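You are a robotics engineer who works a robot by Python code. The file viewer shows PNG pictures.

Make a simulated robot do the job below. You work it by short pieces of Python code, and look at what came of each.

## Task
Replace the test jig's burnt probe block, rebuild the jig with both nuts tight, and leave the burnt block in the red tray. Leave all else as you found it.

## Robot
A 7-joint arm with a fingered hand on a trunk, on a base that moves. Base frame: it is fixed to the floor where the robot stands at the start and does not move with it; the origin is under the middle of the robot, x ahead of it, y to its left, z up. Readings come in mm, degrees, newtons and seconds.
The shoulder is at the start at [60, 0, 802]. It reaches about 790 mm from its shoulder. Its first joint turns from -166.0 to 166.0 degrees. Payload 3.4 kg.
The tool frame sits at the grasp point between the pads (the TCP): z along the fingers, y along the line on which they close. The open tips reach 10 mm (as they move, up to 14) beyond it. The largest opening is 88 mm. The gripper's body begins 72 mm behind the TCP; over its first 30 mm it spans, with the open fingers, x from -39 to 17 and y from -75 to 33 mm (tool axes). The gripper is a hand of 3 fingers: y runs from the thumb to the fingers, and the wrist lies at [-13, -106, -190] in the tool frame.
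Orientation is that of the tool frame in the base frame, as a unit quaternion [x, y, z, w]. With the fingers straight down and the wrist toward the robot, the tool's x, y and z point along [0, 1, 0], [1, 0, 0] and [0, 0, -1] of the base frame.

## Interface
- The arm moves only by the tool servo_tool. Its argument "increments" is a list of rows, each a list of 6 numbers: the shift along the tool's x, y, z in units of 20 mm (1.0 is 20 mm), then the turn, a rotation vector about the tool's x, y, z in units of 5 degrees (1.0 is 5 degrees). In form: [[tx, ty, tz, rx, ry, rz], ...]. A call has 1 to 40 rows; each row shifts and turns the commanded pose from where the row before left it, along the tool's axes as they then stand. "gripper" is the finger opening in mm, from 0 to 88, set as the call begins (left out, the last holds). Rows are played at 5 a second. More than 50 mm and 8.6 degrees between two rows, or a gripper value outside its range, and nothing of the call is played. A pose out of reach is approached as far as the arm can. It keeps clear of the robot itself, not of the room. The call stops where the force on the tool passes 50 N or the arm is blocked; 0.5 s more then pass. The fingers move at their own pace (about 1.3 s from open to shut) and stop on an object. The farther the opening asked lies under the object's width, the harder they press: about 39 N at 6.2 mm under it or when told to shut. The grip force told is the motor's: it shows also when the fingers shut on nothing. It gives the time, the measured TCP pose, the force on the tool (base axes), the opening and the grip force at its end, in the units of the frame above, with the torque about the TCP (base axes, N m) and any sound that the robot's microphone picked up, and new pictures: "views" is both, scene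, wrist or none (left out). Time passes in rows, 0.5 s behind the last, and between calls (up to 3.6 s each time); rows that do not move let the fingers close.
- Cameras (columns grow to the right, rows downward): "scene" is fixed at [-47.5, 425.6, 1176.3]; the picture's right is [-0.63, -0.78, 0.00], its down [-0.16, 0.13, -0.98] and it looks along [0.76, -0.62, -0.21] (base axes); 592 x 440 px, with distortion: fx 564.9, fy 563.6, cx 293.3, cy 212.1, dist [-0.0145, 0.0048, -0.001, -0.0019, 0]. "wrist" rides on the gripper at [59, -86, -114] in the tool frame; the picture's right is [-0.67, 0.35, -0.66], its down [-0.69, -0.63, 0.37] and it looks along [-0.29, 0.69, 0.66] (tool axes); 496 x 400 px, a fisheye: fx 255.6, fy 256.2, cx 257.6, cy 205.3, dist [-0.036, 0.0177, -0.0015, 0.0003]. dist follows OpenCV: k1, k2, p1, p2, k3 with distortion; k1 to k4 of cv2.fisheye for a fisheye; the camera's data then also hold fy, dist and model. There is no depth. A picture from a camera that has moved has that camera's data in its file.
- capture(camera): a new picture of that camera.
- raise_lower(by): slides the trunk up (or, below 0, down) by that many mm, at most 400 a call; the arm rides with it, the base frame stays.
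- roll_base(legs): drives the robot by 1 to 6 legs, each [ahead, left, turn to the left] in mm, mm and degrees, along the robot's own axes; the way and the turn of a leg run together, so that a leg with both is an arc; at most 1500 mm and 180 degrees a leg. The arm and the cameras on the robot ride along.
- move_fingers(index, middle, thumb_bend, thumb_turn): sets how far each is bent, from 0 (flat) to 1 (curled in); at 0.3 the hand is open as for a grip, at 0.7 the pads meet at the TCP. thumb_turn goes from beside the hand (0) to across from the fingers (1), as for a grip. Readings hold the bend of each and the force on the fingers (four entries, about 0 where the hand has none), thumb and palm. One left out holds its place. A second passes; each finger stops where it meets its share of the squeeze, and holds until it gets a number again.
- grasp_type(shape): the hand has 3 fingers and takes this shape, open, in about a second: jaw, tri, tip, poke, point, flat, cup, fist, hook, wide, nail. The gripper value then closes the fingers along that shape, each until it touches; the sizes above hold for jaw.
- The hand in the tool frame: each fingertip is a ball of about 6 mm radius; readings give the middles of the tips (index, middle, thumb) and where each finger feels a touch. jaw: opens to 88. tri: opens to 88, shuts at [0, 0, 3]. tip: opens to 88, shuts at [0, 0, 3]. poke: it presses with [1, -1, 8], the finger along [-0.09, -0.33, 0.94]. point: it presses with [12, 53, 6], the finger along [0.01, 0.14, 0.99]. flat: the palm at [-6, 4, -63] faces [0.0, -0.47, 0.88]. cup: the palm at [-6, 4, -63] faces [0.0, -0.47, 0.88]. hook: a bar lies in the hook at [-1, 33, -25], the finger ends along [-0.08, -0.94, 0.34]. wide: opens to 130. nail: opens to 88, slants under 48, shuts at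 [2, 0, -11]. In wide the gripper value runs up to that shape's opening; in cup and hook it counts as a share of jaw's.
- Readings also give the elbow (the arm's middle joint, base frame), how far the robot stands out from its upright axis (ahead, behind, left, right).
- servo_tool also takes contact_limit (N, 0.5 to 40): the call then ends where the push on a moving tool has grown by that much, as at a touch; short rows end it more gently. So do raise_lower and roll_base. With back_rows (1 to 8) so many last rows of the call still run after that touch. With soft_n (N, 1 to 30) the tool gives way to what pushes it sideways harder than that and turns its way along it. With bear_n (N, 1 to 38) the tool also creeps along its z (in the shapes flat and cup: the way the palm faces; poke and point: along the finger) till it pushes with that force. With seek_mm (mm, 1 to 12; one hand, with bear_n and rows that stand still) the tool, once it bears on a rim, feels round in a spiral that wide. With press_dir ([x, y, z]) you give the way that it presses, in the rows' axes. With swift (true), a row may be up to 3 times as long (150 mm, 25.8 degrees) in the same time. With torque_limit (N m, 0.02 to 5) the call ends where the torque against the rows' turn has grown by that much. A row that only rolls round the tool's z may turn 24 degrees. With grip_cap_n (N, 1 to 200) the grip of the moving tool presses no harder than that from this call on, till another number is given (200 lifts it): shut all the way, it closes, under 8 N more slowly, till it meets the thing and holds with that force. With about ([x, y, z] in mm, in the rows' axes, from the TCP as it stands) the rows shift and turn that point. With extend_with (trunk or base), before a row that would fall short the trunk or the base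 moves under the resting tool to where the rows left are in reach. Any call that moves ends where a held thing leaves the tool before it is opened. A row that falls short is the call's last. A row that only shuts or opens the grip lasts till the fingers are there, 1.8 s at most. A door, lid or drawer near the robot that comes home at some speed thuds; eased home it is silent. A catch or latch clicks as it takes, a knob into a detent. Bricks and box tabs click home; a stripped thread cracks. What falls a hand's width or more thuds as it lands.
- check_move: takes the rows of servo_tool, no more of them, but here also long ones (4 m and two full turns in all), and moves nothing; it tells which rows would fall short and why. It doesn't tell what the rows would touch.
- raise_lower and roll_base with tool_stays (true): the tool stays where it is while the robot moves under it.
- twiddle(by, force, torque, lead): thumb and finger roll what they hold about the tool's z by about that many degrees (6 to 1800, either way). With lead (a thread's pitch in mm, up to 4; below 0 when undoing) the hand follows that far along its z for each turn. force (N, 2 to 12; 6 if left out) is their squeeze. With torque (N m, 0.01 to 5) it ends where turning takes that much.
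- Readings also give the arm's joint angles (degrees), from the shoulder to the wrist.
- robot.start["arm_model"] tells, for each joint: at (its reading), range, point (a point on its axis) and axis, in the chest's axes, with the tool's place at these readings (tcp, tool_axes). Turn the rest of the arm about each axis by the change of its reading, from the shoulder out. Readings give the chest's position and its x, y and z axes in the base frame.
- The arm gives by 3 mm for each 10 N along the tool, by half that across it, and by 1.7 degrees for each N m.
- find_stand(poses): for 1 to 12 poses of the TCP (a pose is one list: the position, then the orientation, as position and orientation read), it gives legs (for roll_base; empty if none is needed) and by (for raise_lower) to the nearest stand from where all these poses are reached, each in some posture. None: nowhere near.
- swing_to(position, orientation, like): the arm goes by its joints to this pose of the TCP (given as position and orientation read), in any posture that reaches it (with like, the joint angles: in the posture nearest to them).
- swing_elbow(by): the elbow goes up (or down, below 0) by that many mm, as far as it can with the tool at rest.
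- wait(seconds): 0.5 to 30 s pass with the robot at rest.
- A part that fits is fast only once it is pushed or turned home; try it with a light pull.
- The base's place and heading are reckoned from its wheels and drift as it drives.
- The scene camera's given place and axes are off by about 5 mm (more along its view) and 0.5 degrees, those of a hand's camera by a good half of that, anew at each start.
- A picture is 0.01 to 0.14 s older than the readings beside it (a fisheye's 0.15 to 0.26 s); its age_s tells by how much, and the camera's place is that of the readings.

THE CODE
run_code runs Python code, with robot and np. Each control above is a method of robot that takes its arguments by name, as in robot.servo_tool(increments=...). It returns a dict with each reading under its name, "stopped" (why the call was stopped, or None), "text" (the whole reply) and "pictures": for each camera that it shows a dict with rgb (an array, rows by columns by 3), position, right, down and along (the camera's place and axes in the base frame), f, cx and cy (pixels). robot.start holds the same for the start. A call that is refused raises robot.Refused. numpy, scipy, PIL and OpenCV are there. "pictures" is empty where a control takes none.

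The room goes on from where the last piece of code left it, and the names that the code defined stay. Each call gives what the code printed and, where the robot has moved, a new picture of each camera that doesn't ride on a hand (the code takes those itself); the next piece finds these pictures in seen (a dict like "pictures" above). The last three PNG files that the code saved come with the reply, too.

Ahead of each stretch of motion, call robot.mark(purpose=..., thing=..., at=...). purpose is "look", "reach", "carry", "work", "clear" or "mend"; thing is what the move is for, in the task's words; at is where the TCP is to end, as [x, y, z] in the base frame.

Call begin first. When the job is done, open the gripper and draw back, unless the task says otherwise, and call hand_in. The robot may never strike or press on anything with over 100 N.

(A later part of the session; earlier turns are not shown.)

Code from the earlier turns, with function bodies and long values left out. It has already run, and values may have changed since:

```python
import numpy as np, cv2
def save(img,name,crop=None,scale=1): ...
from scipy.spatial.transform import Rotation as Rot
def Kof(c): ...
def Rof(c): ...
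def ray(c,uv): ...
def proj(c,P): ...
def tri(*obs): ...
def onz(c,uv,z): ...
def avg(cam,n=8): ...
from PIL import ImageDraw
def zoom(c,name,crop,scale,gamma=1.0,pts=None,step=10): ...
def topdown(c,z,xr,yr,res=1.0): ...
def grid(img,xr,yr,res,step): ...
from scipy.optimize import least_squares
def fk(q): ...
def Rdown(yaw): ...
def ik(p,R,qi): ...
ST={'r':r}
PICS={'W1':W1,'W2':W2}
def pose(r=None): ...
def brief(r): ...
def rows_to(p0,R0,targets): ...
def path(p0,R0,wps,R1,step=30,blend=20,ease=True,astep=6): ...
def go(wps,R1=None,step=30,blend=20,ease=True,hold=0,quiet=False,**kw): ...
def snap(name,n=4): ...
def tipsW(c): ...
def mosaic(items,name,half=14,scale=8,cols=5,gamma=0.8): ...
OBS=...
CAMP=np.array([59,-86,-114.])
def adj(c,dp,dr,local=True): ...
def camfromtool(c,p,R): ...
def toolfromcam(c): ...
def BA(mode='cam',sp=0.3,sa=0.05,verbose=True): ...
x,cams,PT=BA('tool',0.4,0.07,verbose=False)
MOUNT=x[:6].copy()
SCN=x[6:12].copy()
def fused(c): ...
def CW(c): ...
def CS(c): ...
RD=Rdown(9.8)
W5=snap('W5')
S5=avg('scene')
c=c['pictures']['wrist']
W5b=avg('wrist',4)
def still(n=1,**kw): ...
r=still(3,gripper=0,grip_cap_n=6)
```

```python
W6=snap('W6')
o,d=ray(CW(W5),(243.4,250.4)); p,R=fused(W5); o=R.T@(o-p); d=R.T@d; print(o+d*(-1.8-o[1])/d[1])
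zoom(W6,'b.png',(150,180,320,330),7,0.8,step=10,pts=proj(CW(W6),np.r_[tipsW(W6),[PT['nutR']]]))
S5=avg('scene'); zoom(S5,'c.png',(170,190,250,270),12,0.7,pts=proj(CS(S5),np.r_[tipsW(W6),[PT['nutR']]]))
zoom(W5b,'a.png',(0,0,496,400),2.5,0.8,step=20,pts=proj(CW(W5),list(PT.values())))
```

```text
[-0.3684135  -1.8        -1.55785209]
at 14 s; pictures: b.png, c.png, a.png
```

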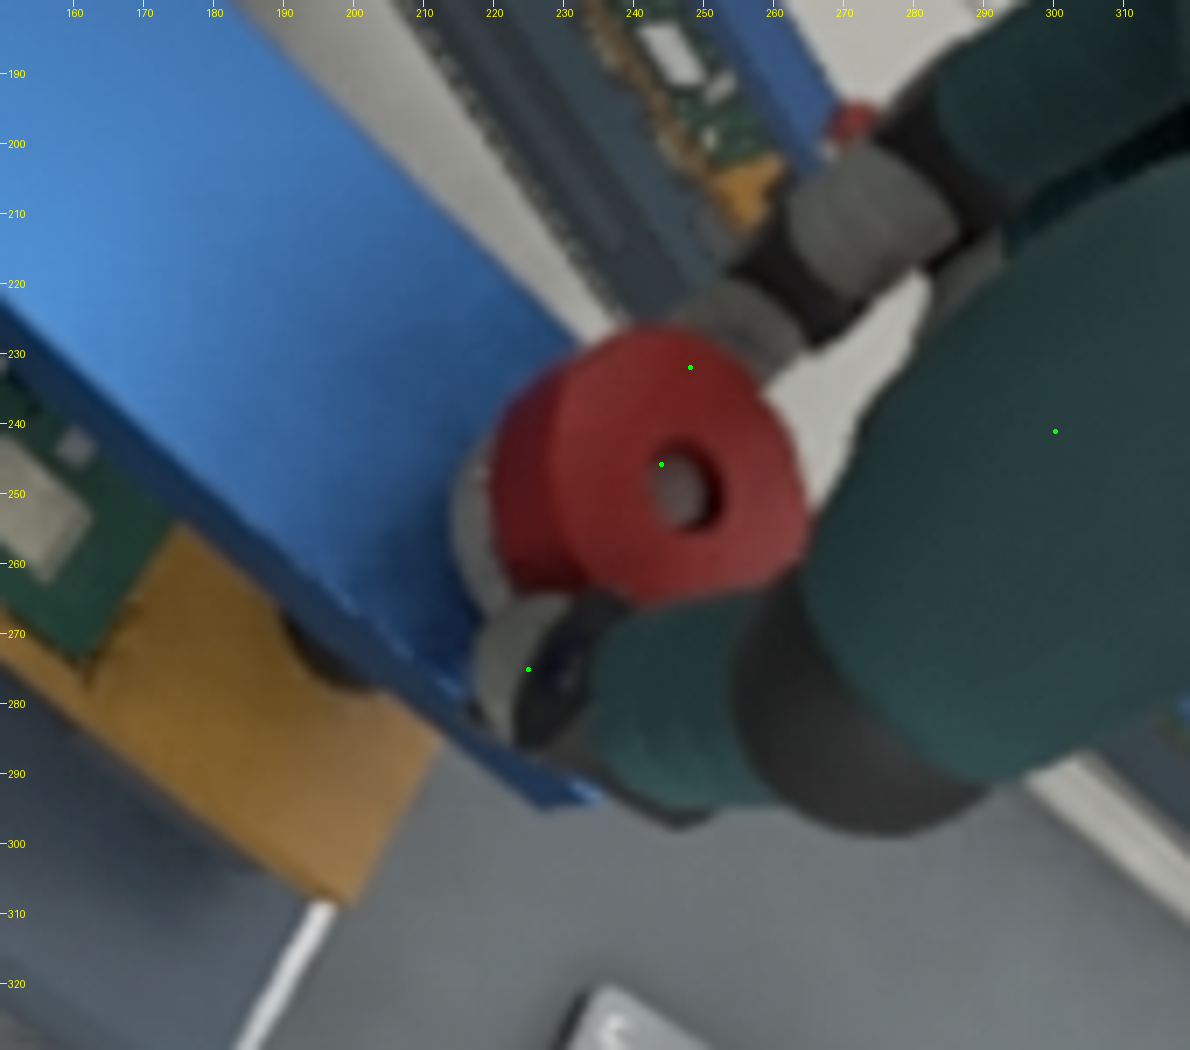

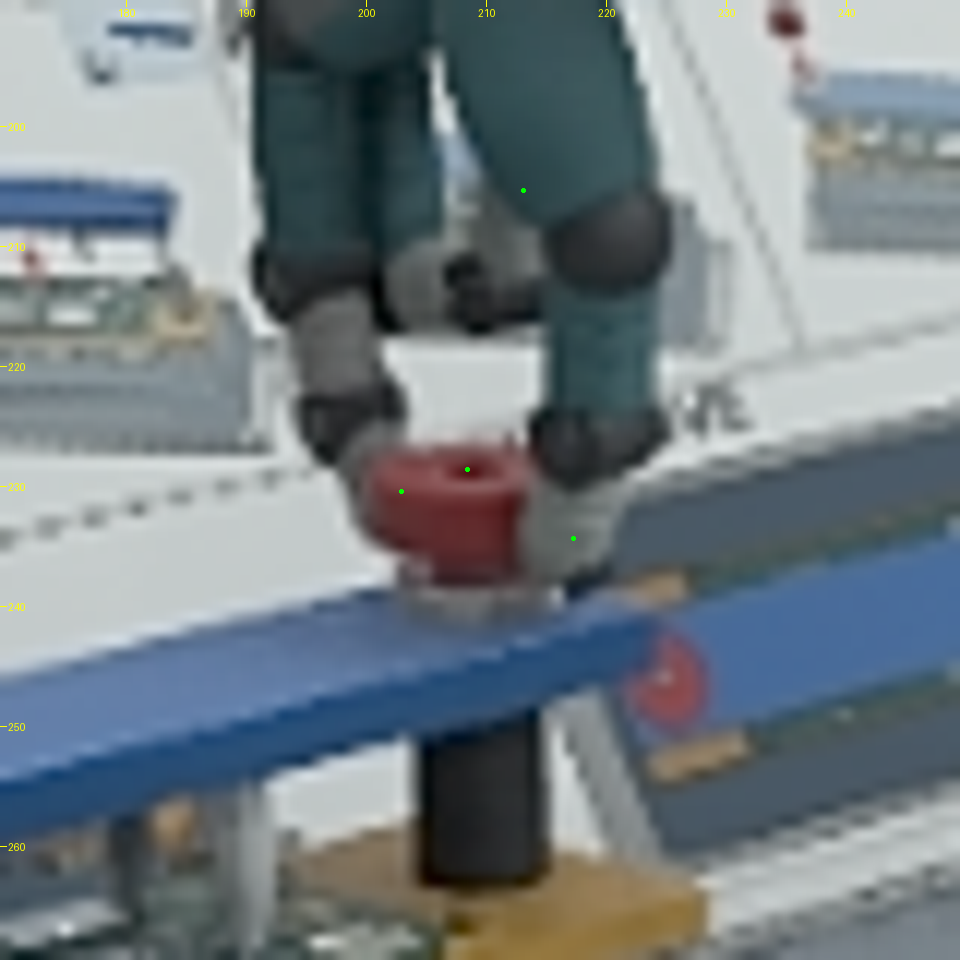

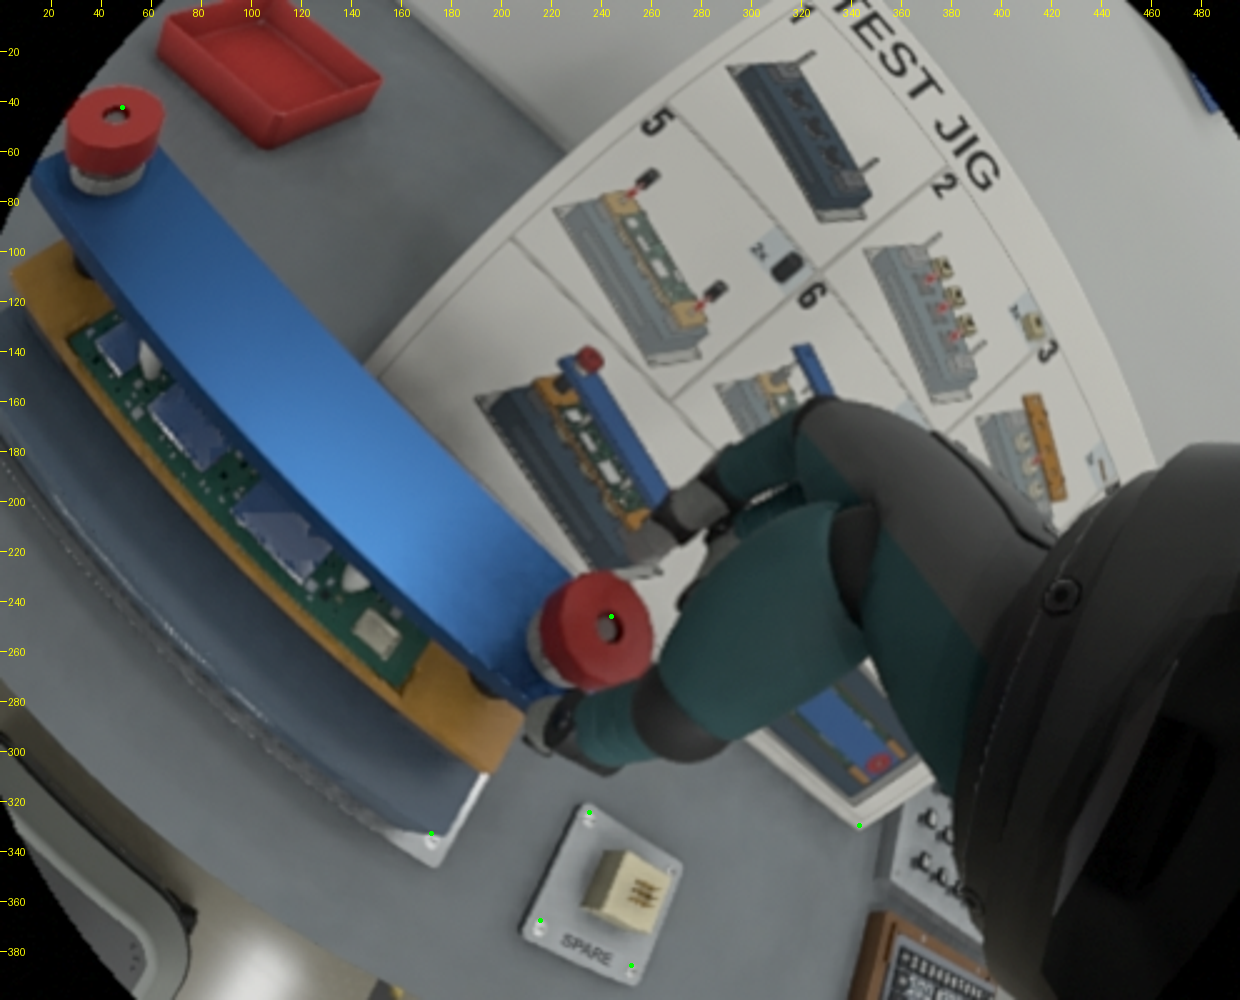

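```python
def intool(c,uv,axis,val):
    o,d=ray(CW(c),uv); p,R=fused(c); o=R.T@(o-p); d=R.T@d; return (o+d*(val-o[axis])/d[axis]).round(2)
print(intool(W6,(247.3,249),1,-1.8),fused(W6)[0])
def rel(d,n=1,hold=0,**kw):
    r=robot.servo_tool(increments=[[d[0]/20/n,d[1]/20/n,d[2]/20/n,0,0,0]]*n+[[0.]*6]*hold,**kw); ST['r']=r; brief(r); return r
r=rel([0,-1.8,0])
r=robot.twiddle(by=-360,force=8,lead=-1.25); ST['r']=r; brief(r)
r=robot.wait(seconds=0.5); ST['r']=r
W7=snap('W7')
zoom(W7,'b.png',(150,180,320,330),7,0.8,step=10)
S5=avg('scene'); zoom(S5,'c.png',(170,190,250,270),12,0.7)
```

```text
[-0.46 -1.8  -5.36] [762.53404346 -51.50487549 941.40653819]
stopped: None | t=14.6 position=[762.1, -50.8, 941.1] orientation=[0.647, 0.763, 0.0, 0.0] wrist_force=[2.6, -0.4, 0.1] wrist_torque=[0.01, -0.02, 0.01] grip_width=23.8 grasp_force=6.1 finger forces=[7.6, 0.0, 0.1, 0.0, 5.1, 0.0] fingertips=[[0.2, 18.1, 3.5], [-8.4, -2.9, -47.8], [-0.4, -20.2, 1.3]] joint angles=[23.3, -0.1, -0.6, 109.7, 23.7, 38.3, -38.8]
   >> touch: [[-0.2, 14.1, 4.1], -, [0.7, -16.8, 2.0]]
   >> joints allow a turn about the tool's z of: [150.0, -110.0]
stopped: None | t=49.2 position=[762.1, -50.3, 942.8] orientation=[0.646, 0.763, -0.001, 0.004] wrist_force=[0.0, -0.3, -0.3] wrist_torque=[0.0, 0.02, -0.01] grip_width=31.9 grasp_force=0.1 finger forces=[0.0, 0.0, 0.1, 0.0, 0.0, 0.0] fingertips=[[-0.8, 22.3, 4.1], [-7.1, -2.9, -39.9], [-0.5, -23.4, 3.4]] joint angles=[19.8, -0.4, -3.8, 109.6, 23.2, 38.2, -38.5]
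   >> mean force: [0.16, -0.12, -0.5]
   >> fingers rolled: -360.0
   >> strokes: 4
at 50 s; pictures: scene, b.png, c.png
```

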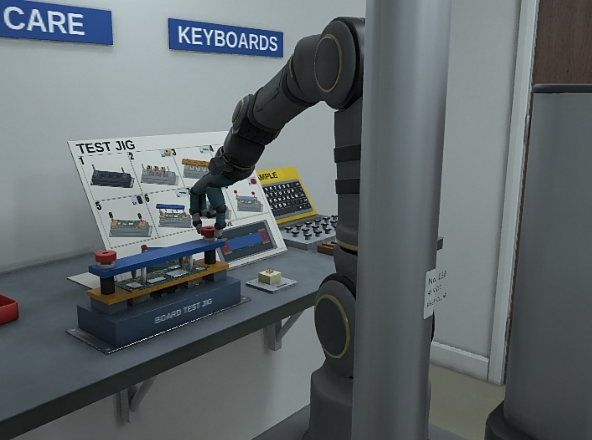

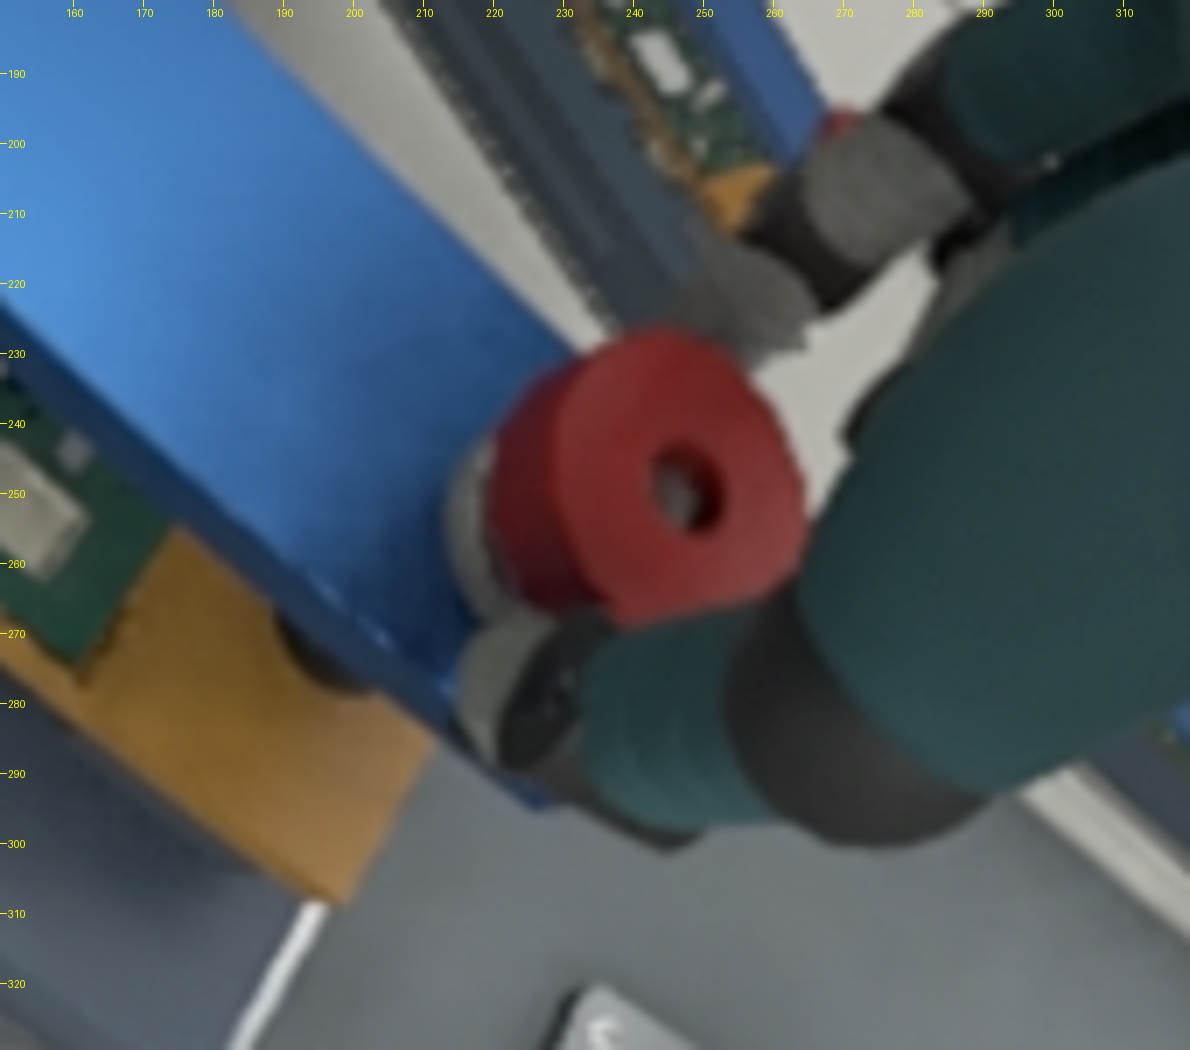

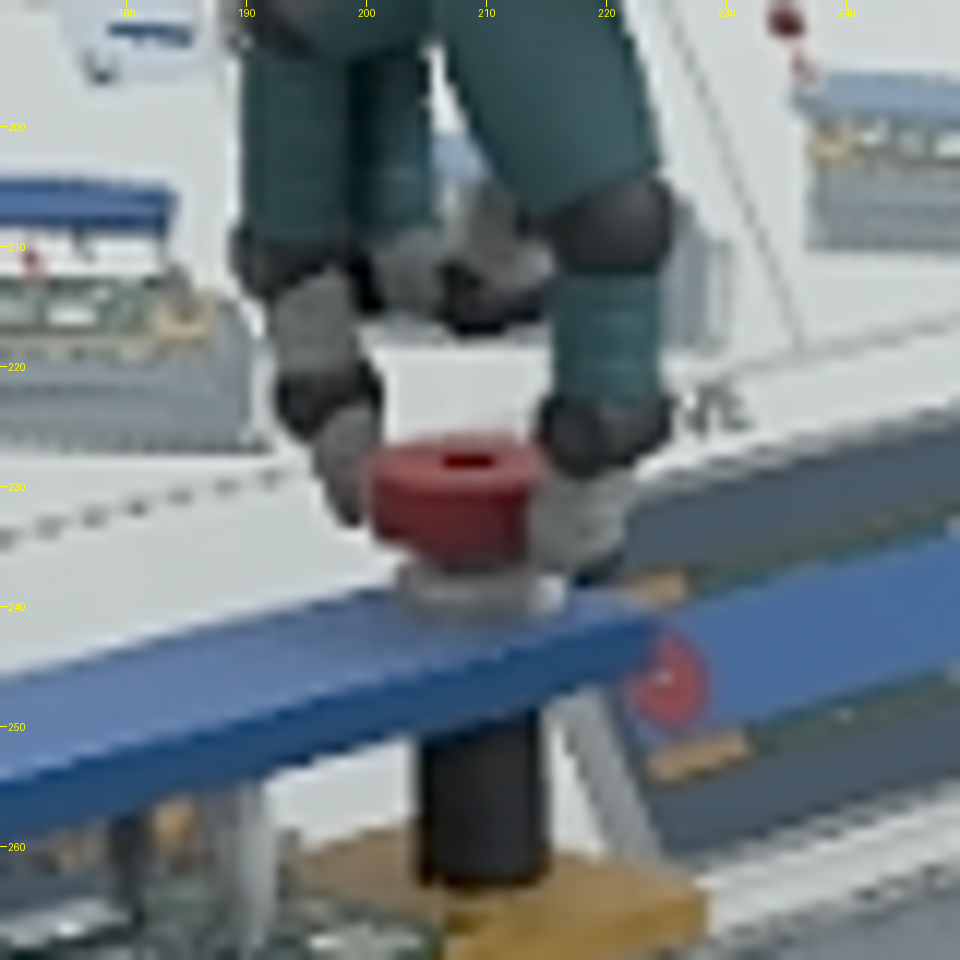

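```python
import time; t0=time.time()
r=robot.twiddle(by=-1800,force=7,lead=-1.4); ST['r']=r; brief(r); print(time.time()-t0)
W8=snap('W8')
zoom(W8,'b.png',(150,180,320,330),7,0.8,step=10)
S5=avg('scene'); zoom(S5,'c.png',(170,190,250,270),12,0.7)
```

```text
stopped: None | t=124.0 position=[760.7, -50.9, 947.4] orientation=[-0.081, 0.997, -0.002, 0.005] wrist_force=[-0.3, 0.7, -0.3] wrist_torque=[-0.04, 0.01, 0.0] grip_width=28.1 grasp_force=0.0 finger forces=[0.1, 0.1, 0.0, 0.1, 0.0, 0.0] fingertips=[[-0.5, 21.1, 4.0], [-7.1, -2.9, -39.9], [0.2, -22.5, 4.0]] joint angles=[25.4, 33.1, -4.7, 63.9, 34.8, 101.2, -119.0]
   >> mean force: [-0.08, 0.17, 0.09]
   >> fingers rolled: -990.0
   >> strokes: 7
86.9575674533844
at 124 s; pictures: scene, b.png, c.png
```

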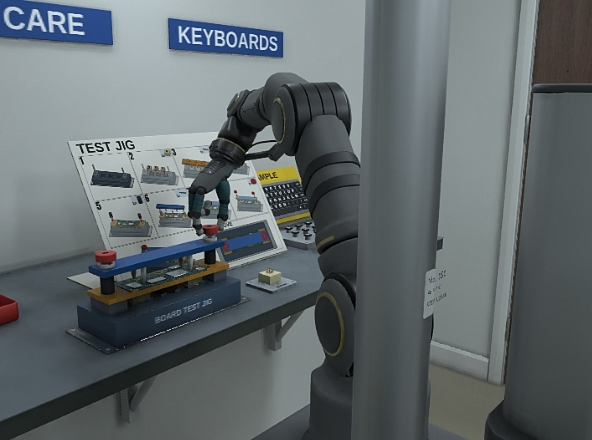

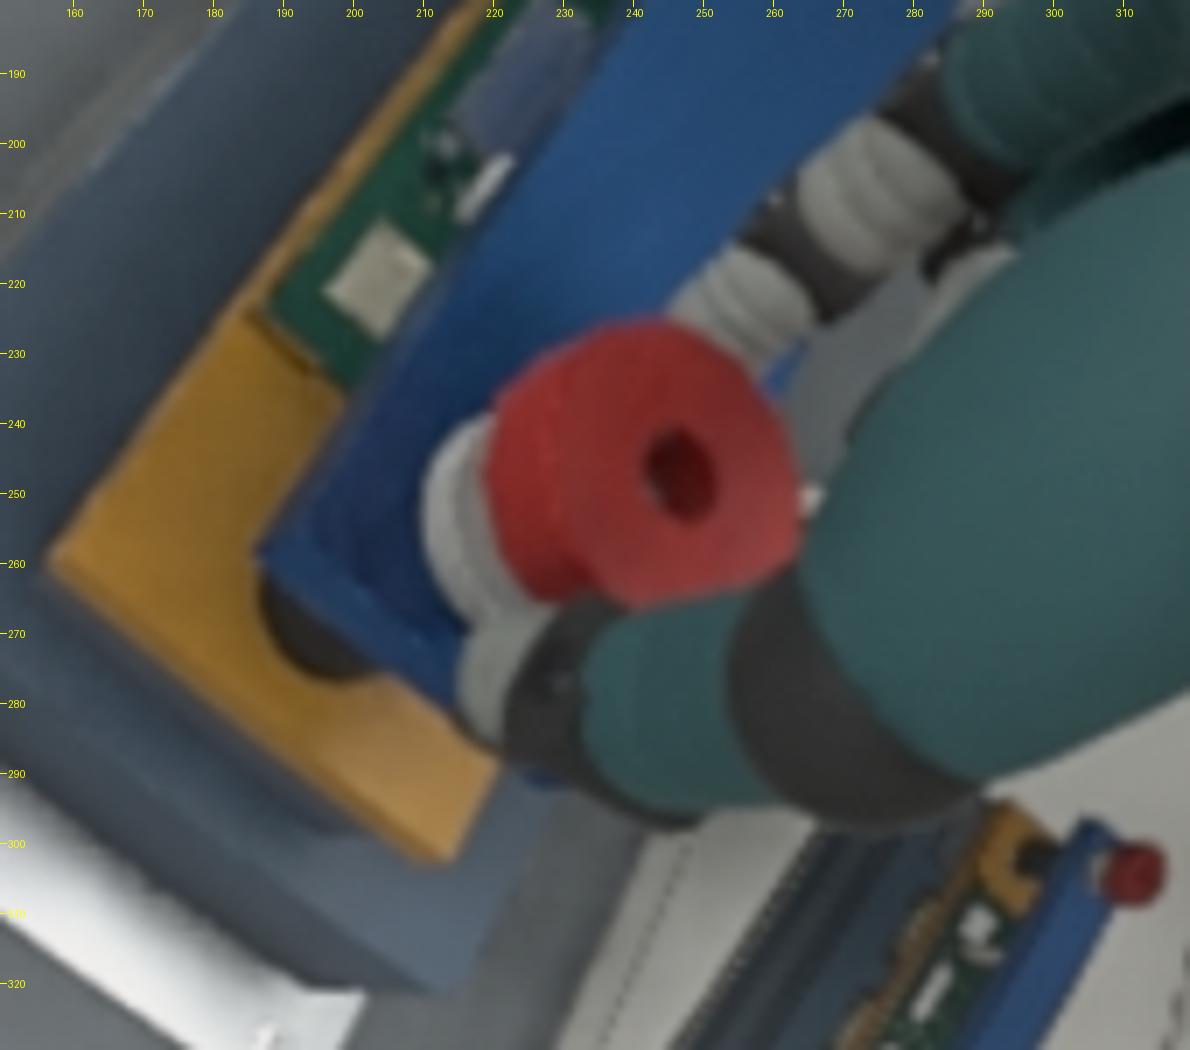

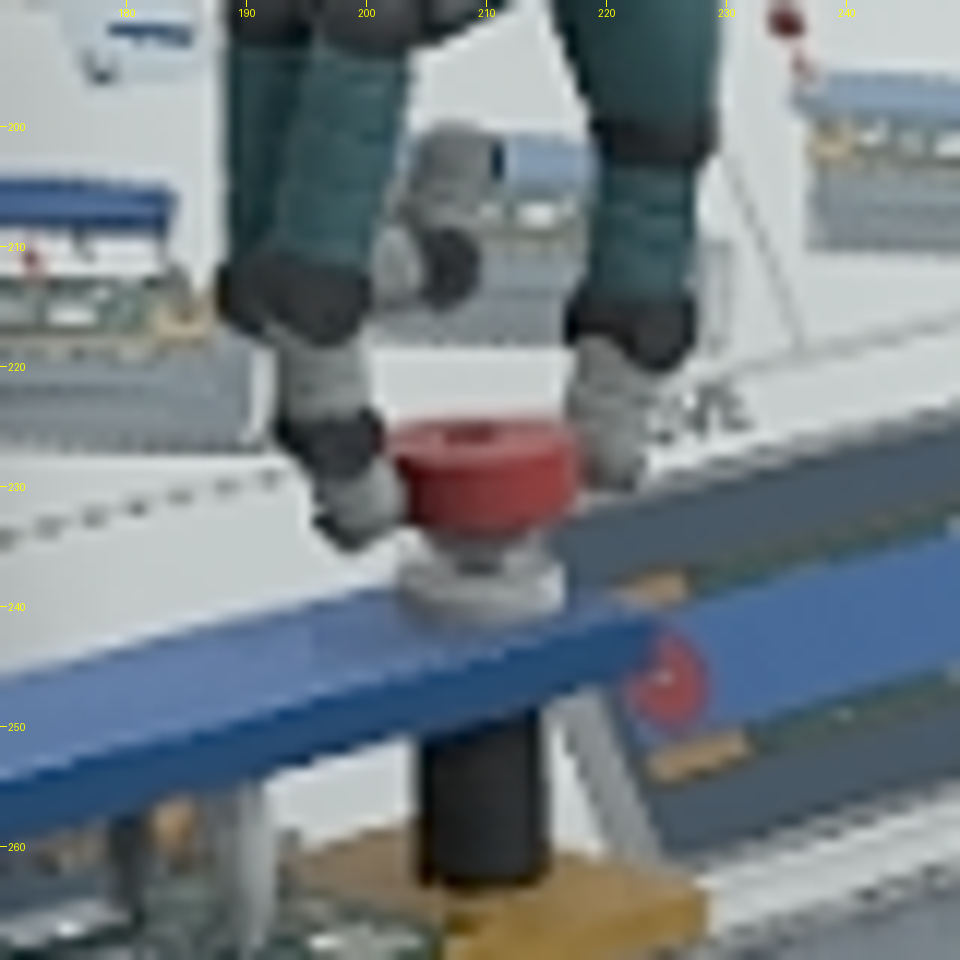

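```python
print(r['text'][-600:])
r=robot.twiddle(by=-1800,force=7,lead=-1.4); ST['r']=r; brief(r)
W9=snap('W9')
zoom(W9,'b.png',(150,180,320,330),7,0.8,step=10)
S5=avg('scene'); zoom(S5,'c.png',(170,190,250,270),12,0.7)
```

```text
ist_torque: [-0.04, 0.01, 0.0]
grip_width: 28.1
grasp_force: 0.0
shape: tip
bend: [0.56, 0.93, 0.58, 1.0]
finger forces: [0.1, 0.1, 0.0, 0.1, 0.0, 0.0]
fingertips: [[-0.5, 21.1, 4.0], [-7.1, -2.9, -39.9], [0.2, -22.5, 4.0]]
joint angles: [25.4, 33.1, -4.7, 63.9, 34.8, 101.2, -119.0]
elbow: [496.3, -45.8, 1142.9]
trunk travel left (down, up): [-415.0, 175.0]
robot x, y, heading: [274.2, -1.7, 9.2]
stands out: [533.0, 271.0, 260.0, 288.0]
chest position: [272.6, -2.0, 941.9]
chest axes: [[0.9878, 0.156, 0.0001], [-0.156, 0.9878, -0.0002], [-0.0001, 0.0001, 1.0]]
fingers rolled: -990.0
strokes: 7
stopped: it has come off its thread and is still held | t=141.7 position=[760.9, -51.1, 953.2] orientation=[-0.084, 0.996, 0.002, 0.009] wrist_force=[-0.3, 0.1, 0.2] wrist_torque=[0.01, 0.0, 0.01] grip_width=24.3 grasp_force=6.3 finger forces=[6.3, 0.0, 0.0, 0.0, 6.2, 0.1] fingertips=[[0.7, 17.0, 2.7], [-7.6, -2.2, -48.8], [0.1, -18.0, 1.8]] joint angles=[25.0, 33.0, -5.5, 63.1, 35.5, 102.1, -119.0]
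   >> touch: [[1.2, 13.5, 2.7], -, [-0.3, -14.0, 2.0]]
   >> fingers rolled: -180.0
   >> strokes: 2
   >> stopped: it has come off its thread and is still held
at 142 s; pictures: scene, b.png, c.png
```

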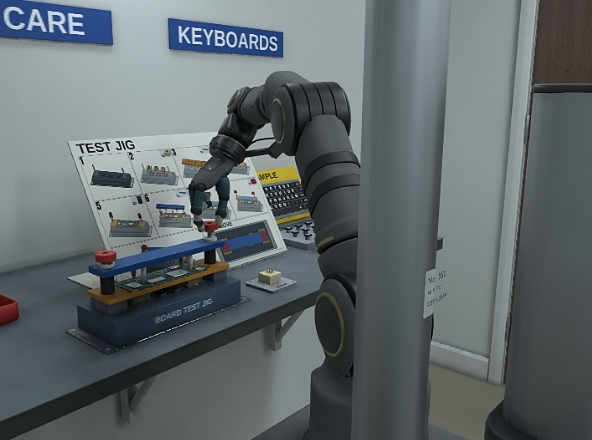

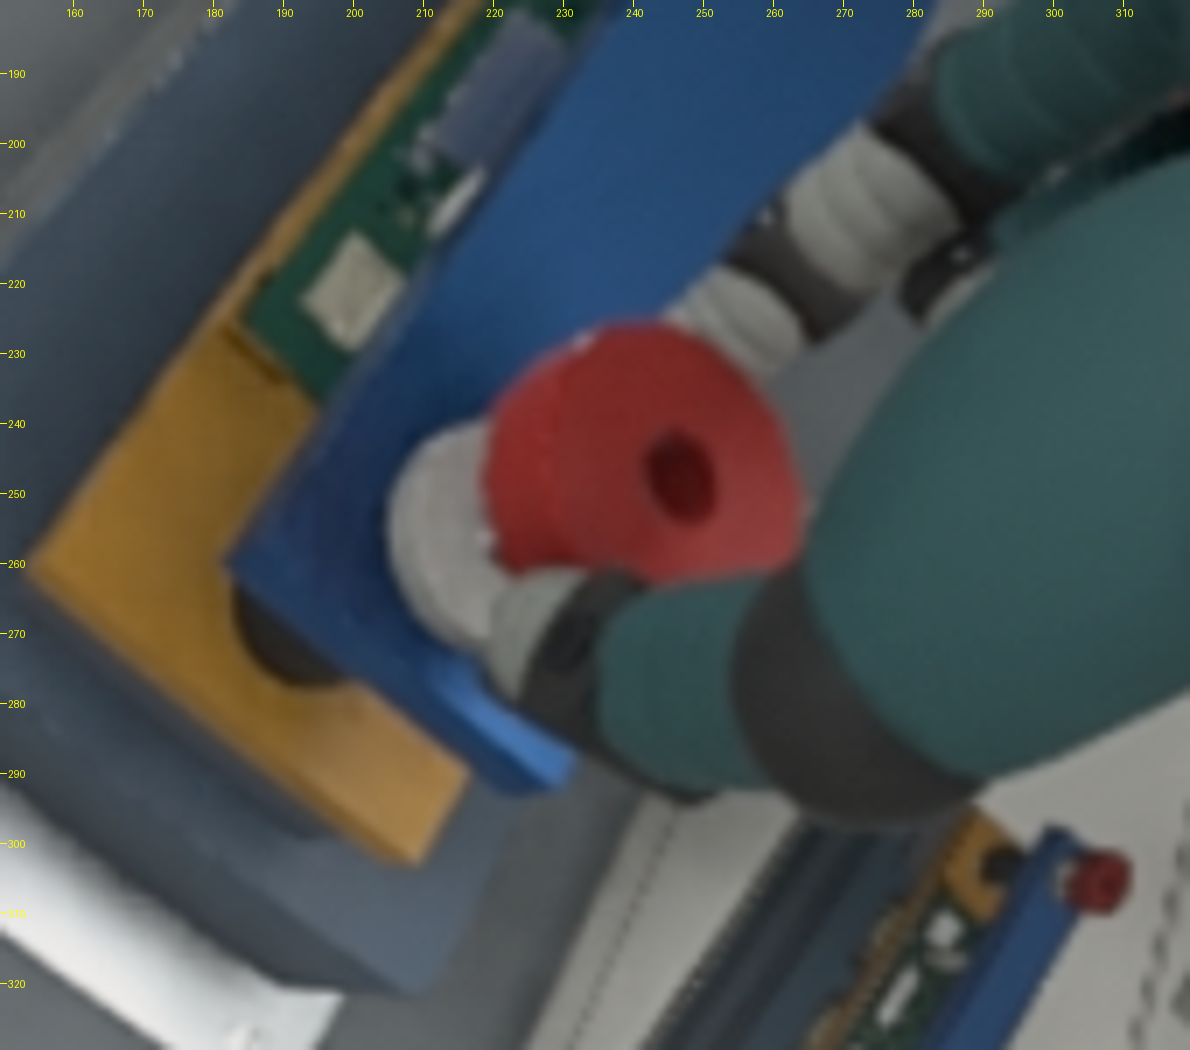

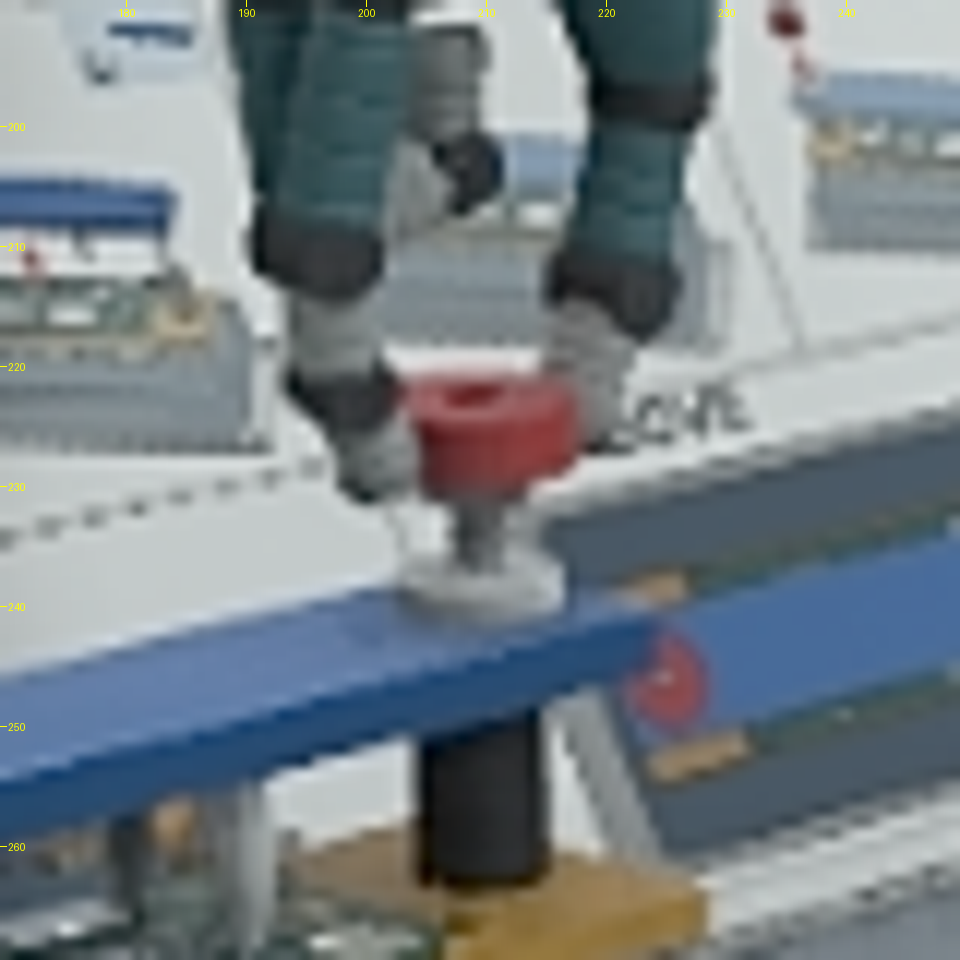

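```python
zoom(W8,'a.png',(0,0,496,400),2.5,0.8,step=20,pts=proj(CW(W8),list(PT.values())))
it=[]
for n in ['W6','W7','W8']:
    for k,p in PT.items():
        uv=proj(CW(PICS[n]),p)
        if 5<uv[0]<490 and 5<uv[1]<395: it.append((k+' '+n,PICS[n],uv))
mosaic(it,'b.png')
```

```text
at 142 s; pictures: a.png, b.png
```

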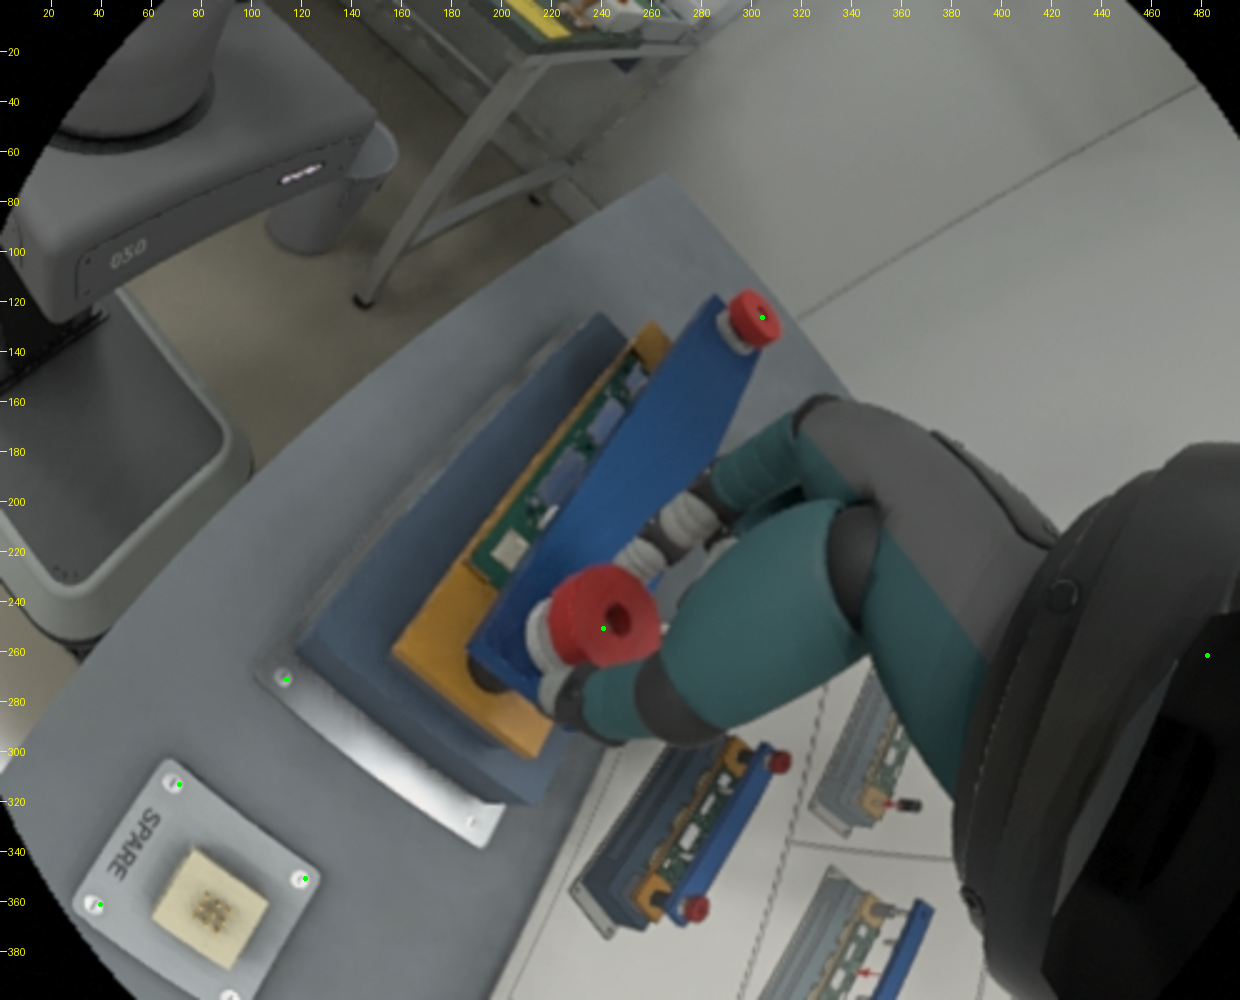

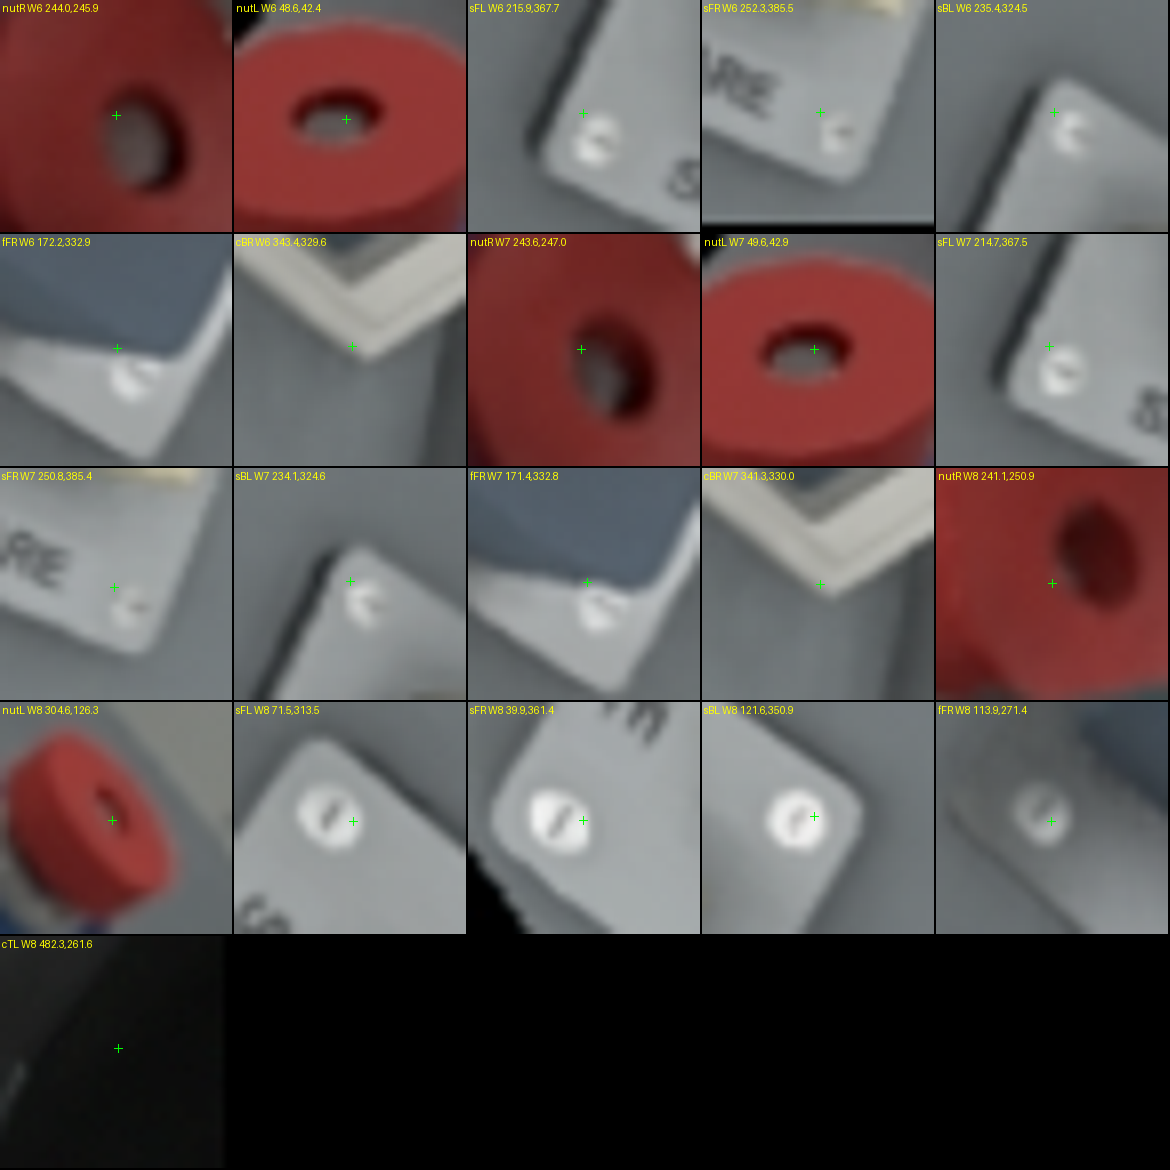

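```python
for n,dd in {'W6':dict(nutR=(247.4,249),nutL=(47.6,42),sFL=(217.6,371),sFR=(254.3,388.2),sBL=(237.6,327.1),fFR=(174.2,336.4),cBR=(345.5,331.5)),
 'W7':dict(nutL=(48.6,43.3),sFL=(216.2,370.6),sFR=(252.9,387.9),sBL=(236,327.3),fFR=(173.3,336.1),cBR=(342.8,331.6)),
 'W8':dict(nutL=(304.6,124.9),sFL=(68.6,312.9),sFR=(37,361.6),sBL=(119.5,351.4),fFR=(112.9,270.4))}.items():
    for k,uv in dd.items(): OBS[k][n]=uv
OBS['nutR8']={'W8':(246.7,247.5),'S':(208.9,225.4)}
LAG={'W1':(1,.15,0),'W2':(0,0,1),'W3':(85,108,-147),'W4':(40,54,-89)}
TIPOBS=[('W4','W4',0,(258.5,218)),('W4','W4',2,(220.5,290)),('S','W5',0,(196.5,229.3)),('S','W5',2,(221.5,234.5)),('S','W8',0,(220,227.3)),('S','W8',2,(199.7,231))]
def BA(sp=0.5,sa=0.06,verbose=True,extra=None,tipw=2.0):
    names=[n for n in PICS if n!='S' and any(n in o for o in OBS.values())]; keys=list(OBS); N=len(names)
    base={n:camfromtool(PICS[n],*fused(PICS[n])) for n in PICS if n!='S'}
    P0=np.array([tri(*[((CW if n!='S' else CS)(PICS[n]),uv) for n,uv in OBS[k].items()])[0] for k in keys])
    def un(x):
        nb=dict(base)
        for i,n in enumerate(names):
            nb[n]=adj(base[n],x[12+7*i:15+7*i],x[15+7*i:18+7*i])
            if n in LAG: nb[n]['position']=nb[n]['position']-x[18+7*i]*np.array(LAG[n])/np.linalg.norm(LAG[n])
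        cams={n:adj(nb[n],x[:3],x[3:6]) for n in names}; cams['S']=adj(PICS['S'],x[6:9],x[9:12])
        return nb,cams,dict(zip(keys,x[12+7*N:].reshape(-1,3)))
    def f(x):
        nb,cams,P=un(x); res=[]
        for k,p in P.items():
            for n,uv in OBS[k].items(): res+=list((proj(cams[n],p)-uv)/0.35)
        for cn,pn,i,uv in TIPOBS:
            p,R=toolfromcam(nb[pn]); res+=list((proj(cams[cn],p+R@PICS[pn]['tips'][i])-uv)/(tipw if cn!='S' else .7))
        p,R=toolfromcam(nb['W6']); q=R.T@(P['nutR']-p); res+=[(q[0]+1)/.8,(q[1]+1.8)/.3]
        res+=list((P['nutR8']-P['nutR'])[:2]/.2)+[(P['nutR'][2]-P['nutL'][2])/.5,(P['sFL'][2]-P['sFR'][2])/.3,(P['sFL'][2]-P['sBL'][2])/.3]
        if extra: res+=list(extra(nb,cams,P))
        res+=list(x[:3]/np.array([2.5,2.5,5]))+list(x[3:6]/.3)+list(x[6:9]/np.array([6,6,12]))+list(x[9:12]/.6)
        for i in range(N): res+=list(x[12+7*i:15+7*i]/sp)+list(x[15+7*i:18+7*i]/sa)+[(x[18+7*i]-2)/4]
        return np.array(res)
    r=least_squares(f,np.r_[np.zeros(12+7*N),P0.ravel()]); nb,cams,P=un(r.x)
    if verbose:
        print('cost',round(r.cost,1),'mount',r.x[:6].round(2),'scene',r.x[6:12].round(2))
        print('sd',np.sqrt(np.diag(np.linalg.inv(r.jac.T@r.jac)))[:12].round(2))
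        for k,p in P.items(): print('  ',k,p.round(1),{n:(proj(cams[n],p)-uv).round(1).tolist() for n,uv in OBS[k].items()})
        for n,row in zip(names,r.x[12:12+7*N].reshape(-1,7).round(2)): print('  ',n,row)
    return r.x,cams,P
x,cams,PT=BA(); MOUNT=x[:6].copy(); SCN=x[6:12].copy()
print(intool(W6,(247.4,249),1,-1.8),intool(W9,(246.7,247.6),1,-0.4))
```

```text
cost 888.4 mount [ 2.77  1.03 -6.92 -0.07  0.16  0.1 ] scene [ -5.74   0.47 -12.53  -0.05   0.62  -0.48]
sd [0.55 0.59 0.75 0.13 0.09 0.14 3.27 3.09 3.53 0.17 0.19 0.17]
   nutR [761.5 -51.9 944.6] {'W1': [0.1, -0.4], 'W2': [0.1, -0.3], 'W3': [-0.2, -0.1], 'W4': [-0.1, 0.2], 'S': [0.2, 0.2], 'W6': [0.0, 0.2]}
   nutL [728.3 143.  944.5] {'W1': [-0.2, 0.1], 'W2': [-0.1, 0.1], 'W3': [0.0, 0.2], 'W4': [-0.2, -0.2], 'S': [0.2, -0.0], 'W6': [-0.0, 0.0], 'W7': [-0.0, -0.1], 'W8': [0.3, 0.4]}
   sFL [ 720.2 -154.4  824.9] {'W1': [-0.2, 0.3], 'W2': [-0.3, 0.5], 'W3': [-0.1, -0.0], 'W4': [-0.0, -0.1], 'W6': [0.1, -0.2], 'W7': [0.2, -0.1], 'W8': [0.2, -0.0]}
   sFR [ 729.6 -210.   824.9] {'W1': [0.3, 0.3], 'W2': [-0.1, -0.1], 'W3': [0.0, -0.0], 'W4': [-0.0, -0.1], 'W6': [0.2, 0.0], 'W7': [-0.1, -0.0], 'W8': [0.0, -0.2]}
   sBL [ 775.7 -144.5  824.8] {'W1': [0.1, -0.3], 'W2': [0.1, 0.4], 'W3': [0.2, 0.5], 'W4': [-0.0, -0.2], 'W6': [-0.0, 0.1], 'W7': [0.1, -0.0], 'W8': [0.3, -0.3]}
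   fFR [719.4 -93.6 821.4] {'W1': [0.2, -0.1], 'W2': [-0.2, 0.2], 'W3': [0.2, -0.4], 'W4': [-0.0, 0.1], 'S': [0.2, -0.5], 'W6': [-0.2, -0.4], 'W7': [-0.2, -0.2], 'W8': [-0.7, 0.1]}
   cTL [ 982.1  102.5 1085.6] {'W2': [0.1, -0.4], 'W3': [-0.2, -0.4], 'W4': [0.0, 0.5], 'S': [0.1, 0.1]}
   cBR [ 906.  -339.3  824.8] {'W1': [-0.2, 0.1], 'W2': [0.1, -0.0], 'W3': [-0.1, 0.3], 'W4': [0.3, 0.0], 'S': [-0.3, 0.1], 'W6': [-0.2, -0.1], 'W7': [0.2, 0.1]}
   nutR8 [761.4 -51.9 950. ] {'W8': [0.1, 0.1], 'S': [0.1, 0.1]}
   W1 [ 0.25 -0.03 -0.08  0.01  0.02 -0.01 -1.09]
   W2 [-0.13  0.47 -0.52 -0.05 -0.04 -0.03 -3.49]
   W3 [-0.24 -0.08 -0.24  0.01  0.   -0.02  1.7 ]
   W4 [ 0.    0.23  0.04 -0.03 -0.    0.01  4.29]
   W6 [-0.16 -0.34  0.47  0.05 -0.01  0.    2.  ]
   W7 [ 0.05 -0.62 -0.05  0.03  0.01  0.02  2.  ]
   W8 [-0.26  0.52 -0.08  0.01  0.    0.02  2.  ]
[-0.27 -1.8  -3.73] [-0.04 -0.4  -2.47]
at 142 s; pictures: none, as the robot has not moved
```

```python
TIPOBS=[('W4','W4',0,(258.5,218)),('W4','W4',2,(220.5,290)),('S','W5',0,(196.5,229.3)),('S','W5',2,(221.5,234.5)),('S','W8',2,(220,227.3)),('S','W8',0,(199.7,231))]
x,cams,PT=BA(); MOUNT=x[:6].copy(); SCN=x[6:12].copy()
print(intool(W6,(247.4,249),1,-1.8),intool(W9,(246.7,247.6),1,-0.4))
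J0=(PT['nutR']+PT['nutL'])/2; dv=PT['nutL']-PT['nutR']; YAW=np.degrees(np.arctan2(-dv[0],dv[1])); print(J0,YAW,np.linalg.norm(dv))
def JB(u,v,z):
    c,s=np.cos(np.radians(YAW)),np.sin(np.radians(YAW)); return np.array([J0[0]+c*u-s*v,J0[1]+s*u+c*v,z])
def BJ(p):
    c,s=np.cos(np.radians(YAW)),np.sin(np.radians(YAW)); d=np.array(p,float)[...,:2]-J0[:2]; return np.stack([c*d[...,0]+s*d[...,1],-s*d[...,0]+c*d[...,1],np.array(p,float)[...,2]],-1).round(1)
def top(c,z,ur,vr,res,name=None,step=10,gamma=0.8,pts=None):
    us=np.arange(ur[1],ur[0],-res); vs=np.arange(vr[1],vr[0],-res); U,V=np.meshgrid(us,vs,indexing='ij')
    P=JB(U.ravel(),V.ravel(),np.full(U.size,float(z))).T
    uv=proj(c,P).reshape(U.shape+(2,)).astype(np.float32)
    img=cv2.remap((255*(c['rgb']/255.)**gamma).astype(np.uint8),uv[...,0],uv[...,1],cv2.INTER_CUBIC)
    im=grid(img,ur,vr,res,step)
    if pts is not None:
        d=ImageDraw.Draw(im)
        for u,v in pts: X=(vr[1]-v)/res;Y=(ur[1]-u)/res; d.line([X-4,Y,X+4,Y],fill='lime');d.line([X,Y-4,X,Y+4],fill='lime')
    if name: im.save(name)
    return im
top(cams['W3'],820,(-160,350),(-500,500),0.8,'a.png',50)
top(cams['W8'],820,(-160,350),(-500,500),0.8,'b.png',50)
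top(cams['W2'],820,(-160,350),(-500,500),0.8,'c.png',50)
```

```text
cost 27.6 mount [ 2.64  1.82 -5.74  0.17  0.09 -0.12] scene [-0.27  0.35 -1.35 -0.07  0.21 -0.51]
sd [0.55 0.58 0.75 0.13 0.09 0.14 3.25 3.07 3.49 0.17 0.19 0.17]
   nutR [761.2 -51.8 944.7] {'W1': [0.1, -0.3], 'W2': [0.2, -0.4], 'W3': [-0.2, -0.1], 'W4': [-0.1, 0.2], 'S': [0.2, 0.2], 'W6': [0.1, 0.2]}
   nutL [727.1 141.  944.8] {'W1': [-0.1, 0.3], 'W2': [0.1, 0.2], 'W3': [0.1, 0.2], 'W4': [-0.2, -0.1], 'S': [-0.0, -0.0], 'W6': [-0.0, -0.0], 'W7': [-0.0, -0.1], 'W8': [0.2, 0.2]}
   sFL [ 721.  -153.8  825.8] {'W1': [-0.2, 0.3], 'W2': [-0.3, 0.4], 'W3': [-0.1, -0.0], 'W4': [-0.1, -0.0], 'W6': [0.1, -0.1], 'W7': [0.2, -0.0], 'W8': [0.2, 0.1]}
   sFR [ 730.6 -209.   825.8] {'W1': [0.2, 0.2], 'W2': [-0.1, -0.2], 'W3': [-0.0, -0.0], 'W4': [-0.1, -0.1], 'W6': [0.2, 0.1], 'W7': [-0.1, 0.0], 'W8': [0.0, -0.1]}
   sBL [ 776.1 -143.7  825.7] {'W1': [0.1, -0.3], 'W2': [0.1, 0.3], 'W3': [0.2, 0.5], 'W4': [-0.0, -0.2], 'W6': [-0.0, 0.2], 'W7': [0.1, 0.0], 'W8': [0.3, -0.2]}
   fFR [719.9 -93.5 822.5] {'W1': [0.2, -0.1], 'W2': [-0.1, 0.0], 'W3': [0.2, -0.4], 'W4': [-0.0, 0.1], 'S': [0.3, -0.3], 'W6': [-0.2, -0.4], 'W7': [-0.2, -0.2], 'W8': [-0.6, 0.0]}
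   cTL [ 978.7  102.3 1084.7] {'W2': [-0.0, -0.2], 'W3': [-0.2, -0.4], 'W4': [0.1, 0.5], 'S': [-0.0, -0.1]}
   cBR [ 906.7 -336.5  825.7] {'W1': [-0.3, 0.0], 'W2': [0.1, -0.1], 'W3': [-0.1, 0.3], 'W4': [0.3, -0.0], 'S': [0.0, 0.1], 'W6': [-0.2, -0.2], 'W7': [0.2, 0.0]}
   nutR8 [761.2 -51.8 950. ] {'W8': [0.1, 0.0], 'S': [0.0, 0.1]}
   W1 [-0.04 -0.04  0.09  0.   -0.   -0.01 -2.46]
   W2 [-0.03  0.03 -0.13 -0.01 -0.01 -0.01 -1.75]
   W3 [-0.23  0.1  -0.12 -0.01  0.01 -0.03  0.81]
   W4 [-0.1   0.4   0.01 -0.03 -0.01  0.01  4.23]
   W6 [-0.06 -0.29  0.24  0.04 -0.01  0.01  2.  ]
   W7 [ 0.12 -0.58 -0.24  0.02  0.01  0.02  2.  ]
   W8 [-0.18  0.35 -0.18 -0.02 -0.    0.02  2.  ]
[-0.15 -1.8  -3.58] [ 0.08 -0.4  -2.32]
[744.18950985  44.58669634 944.7504276 ] 10.02835953589573 195.82607462905796
at 142 s; pictures: a.png, b.png, c.png
```

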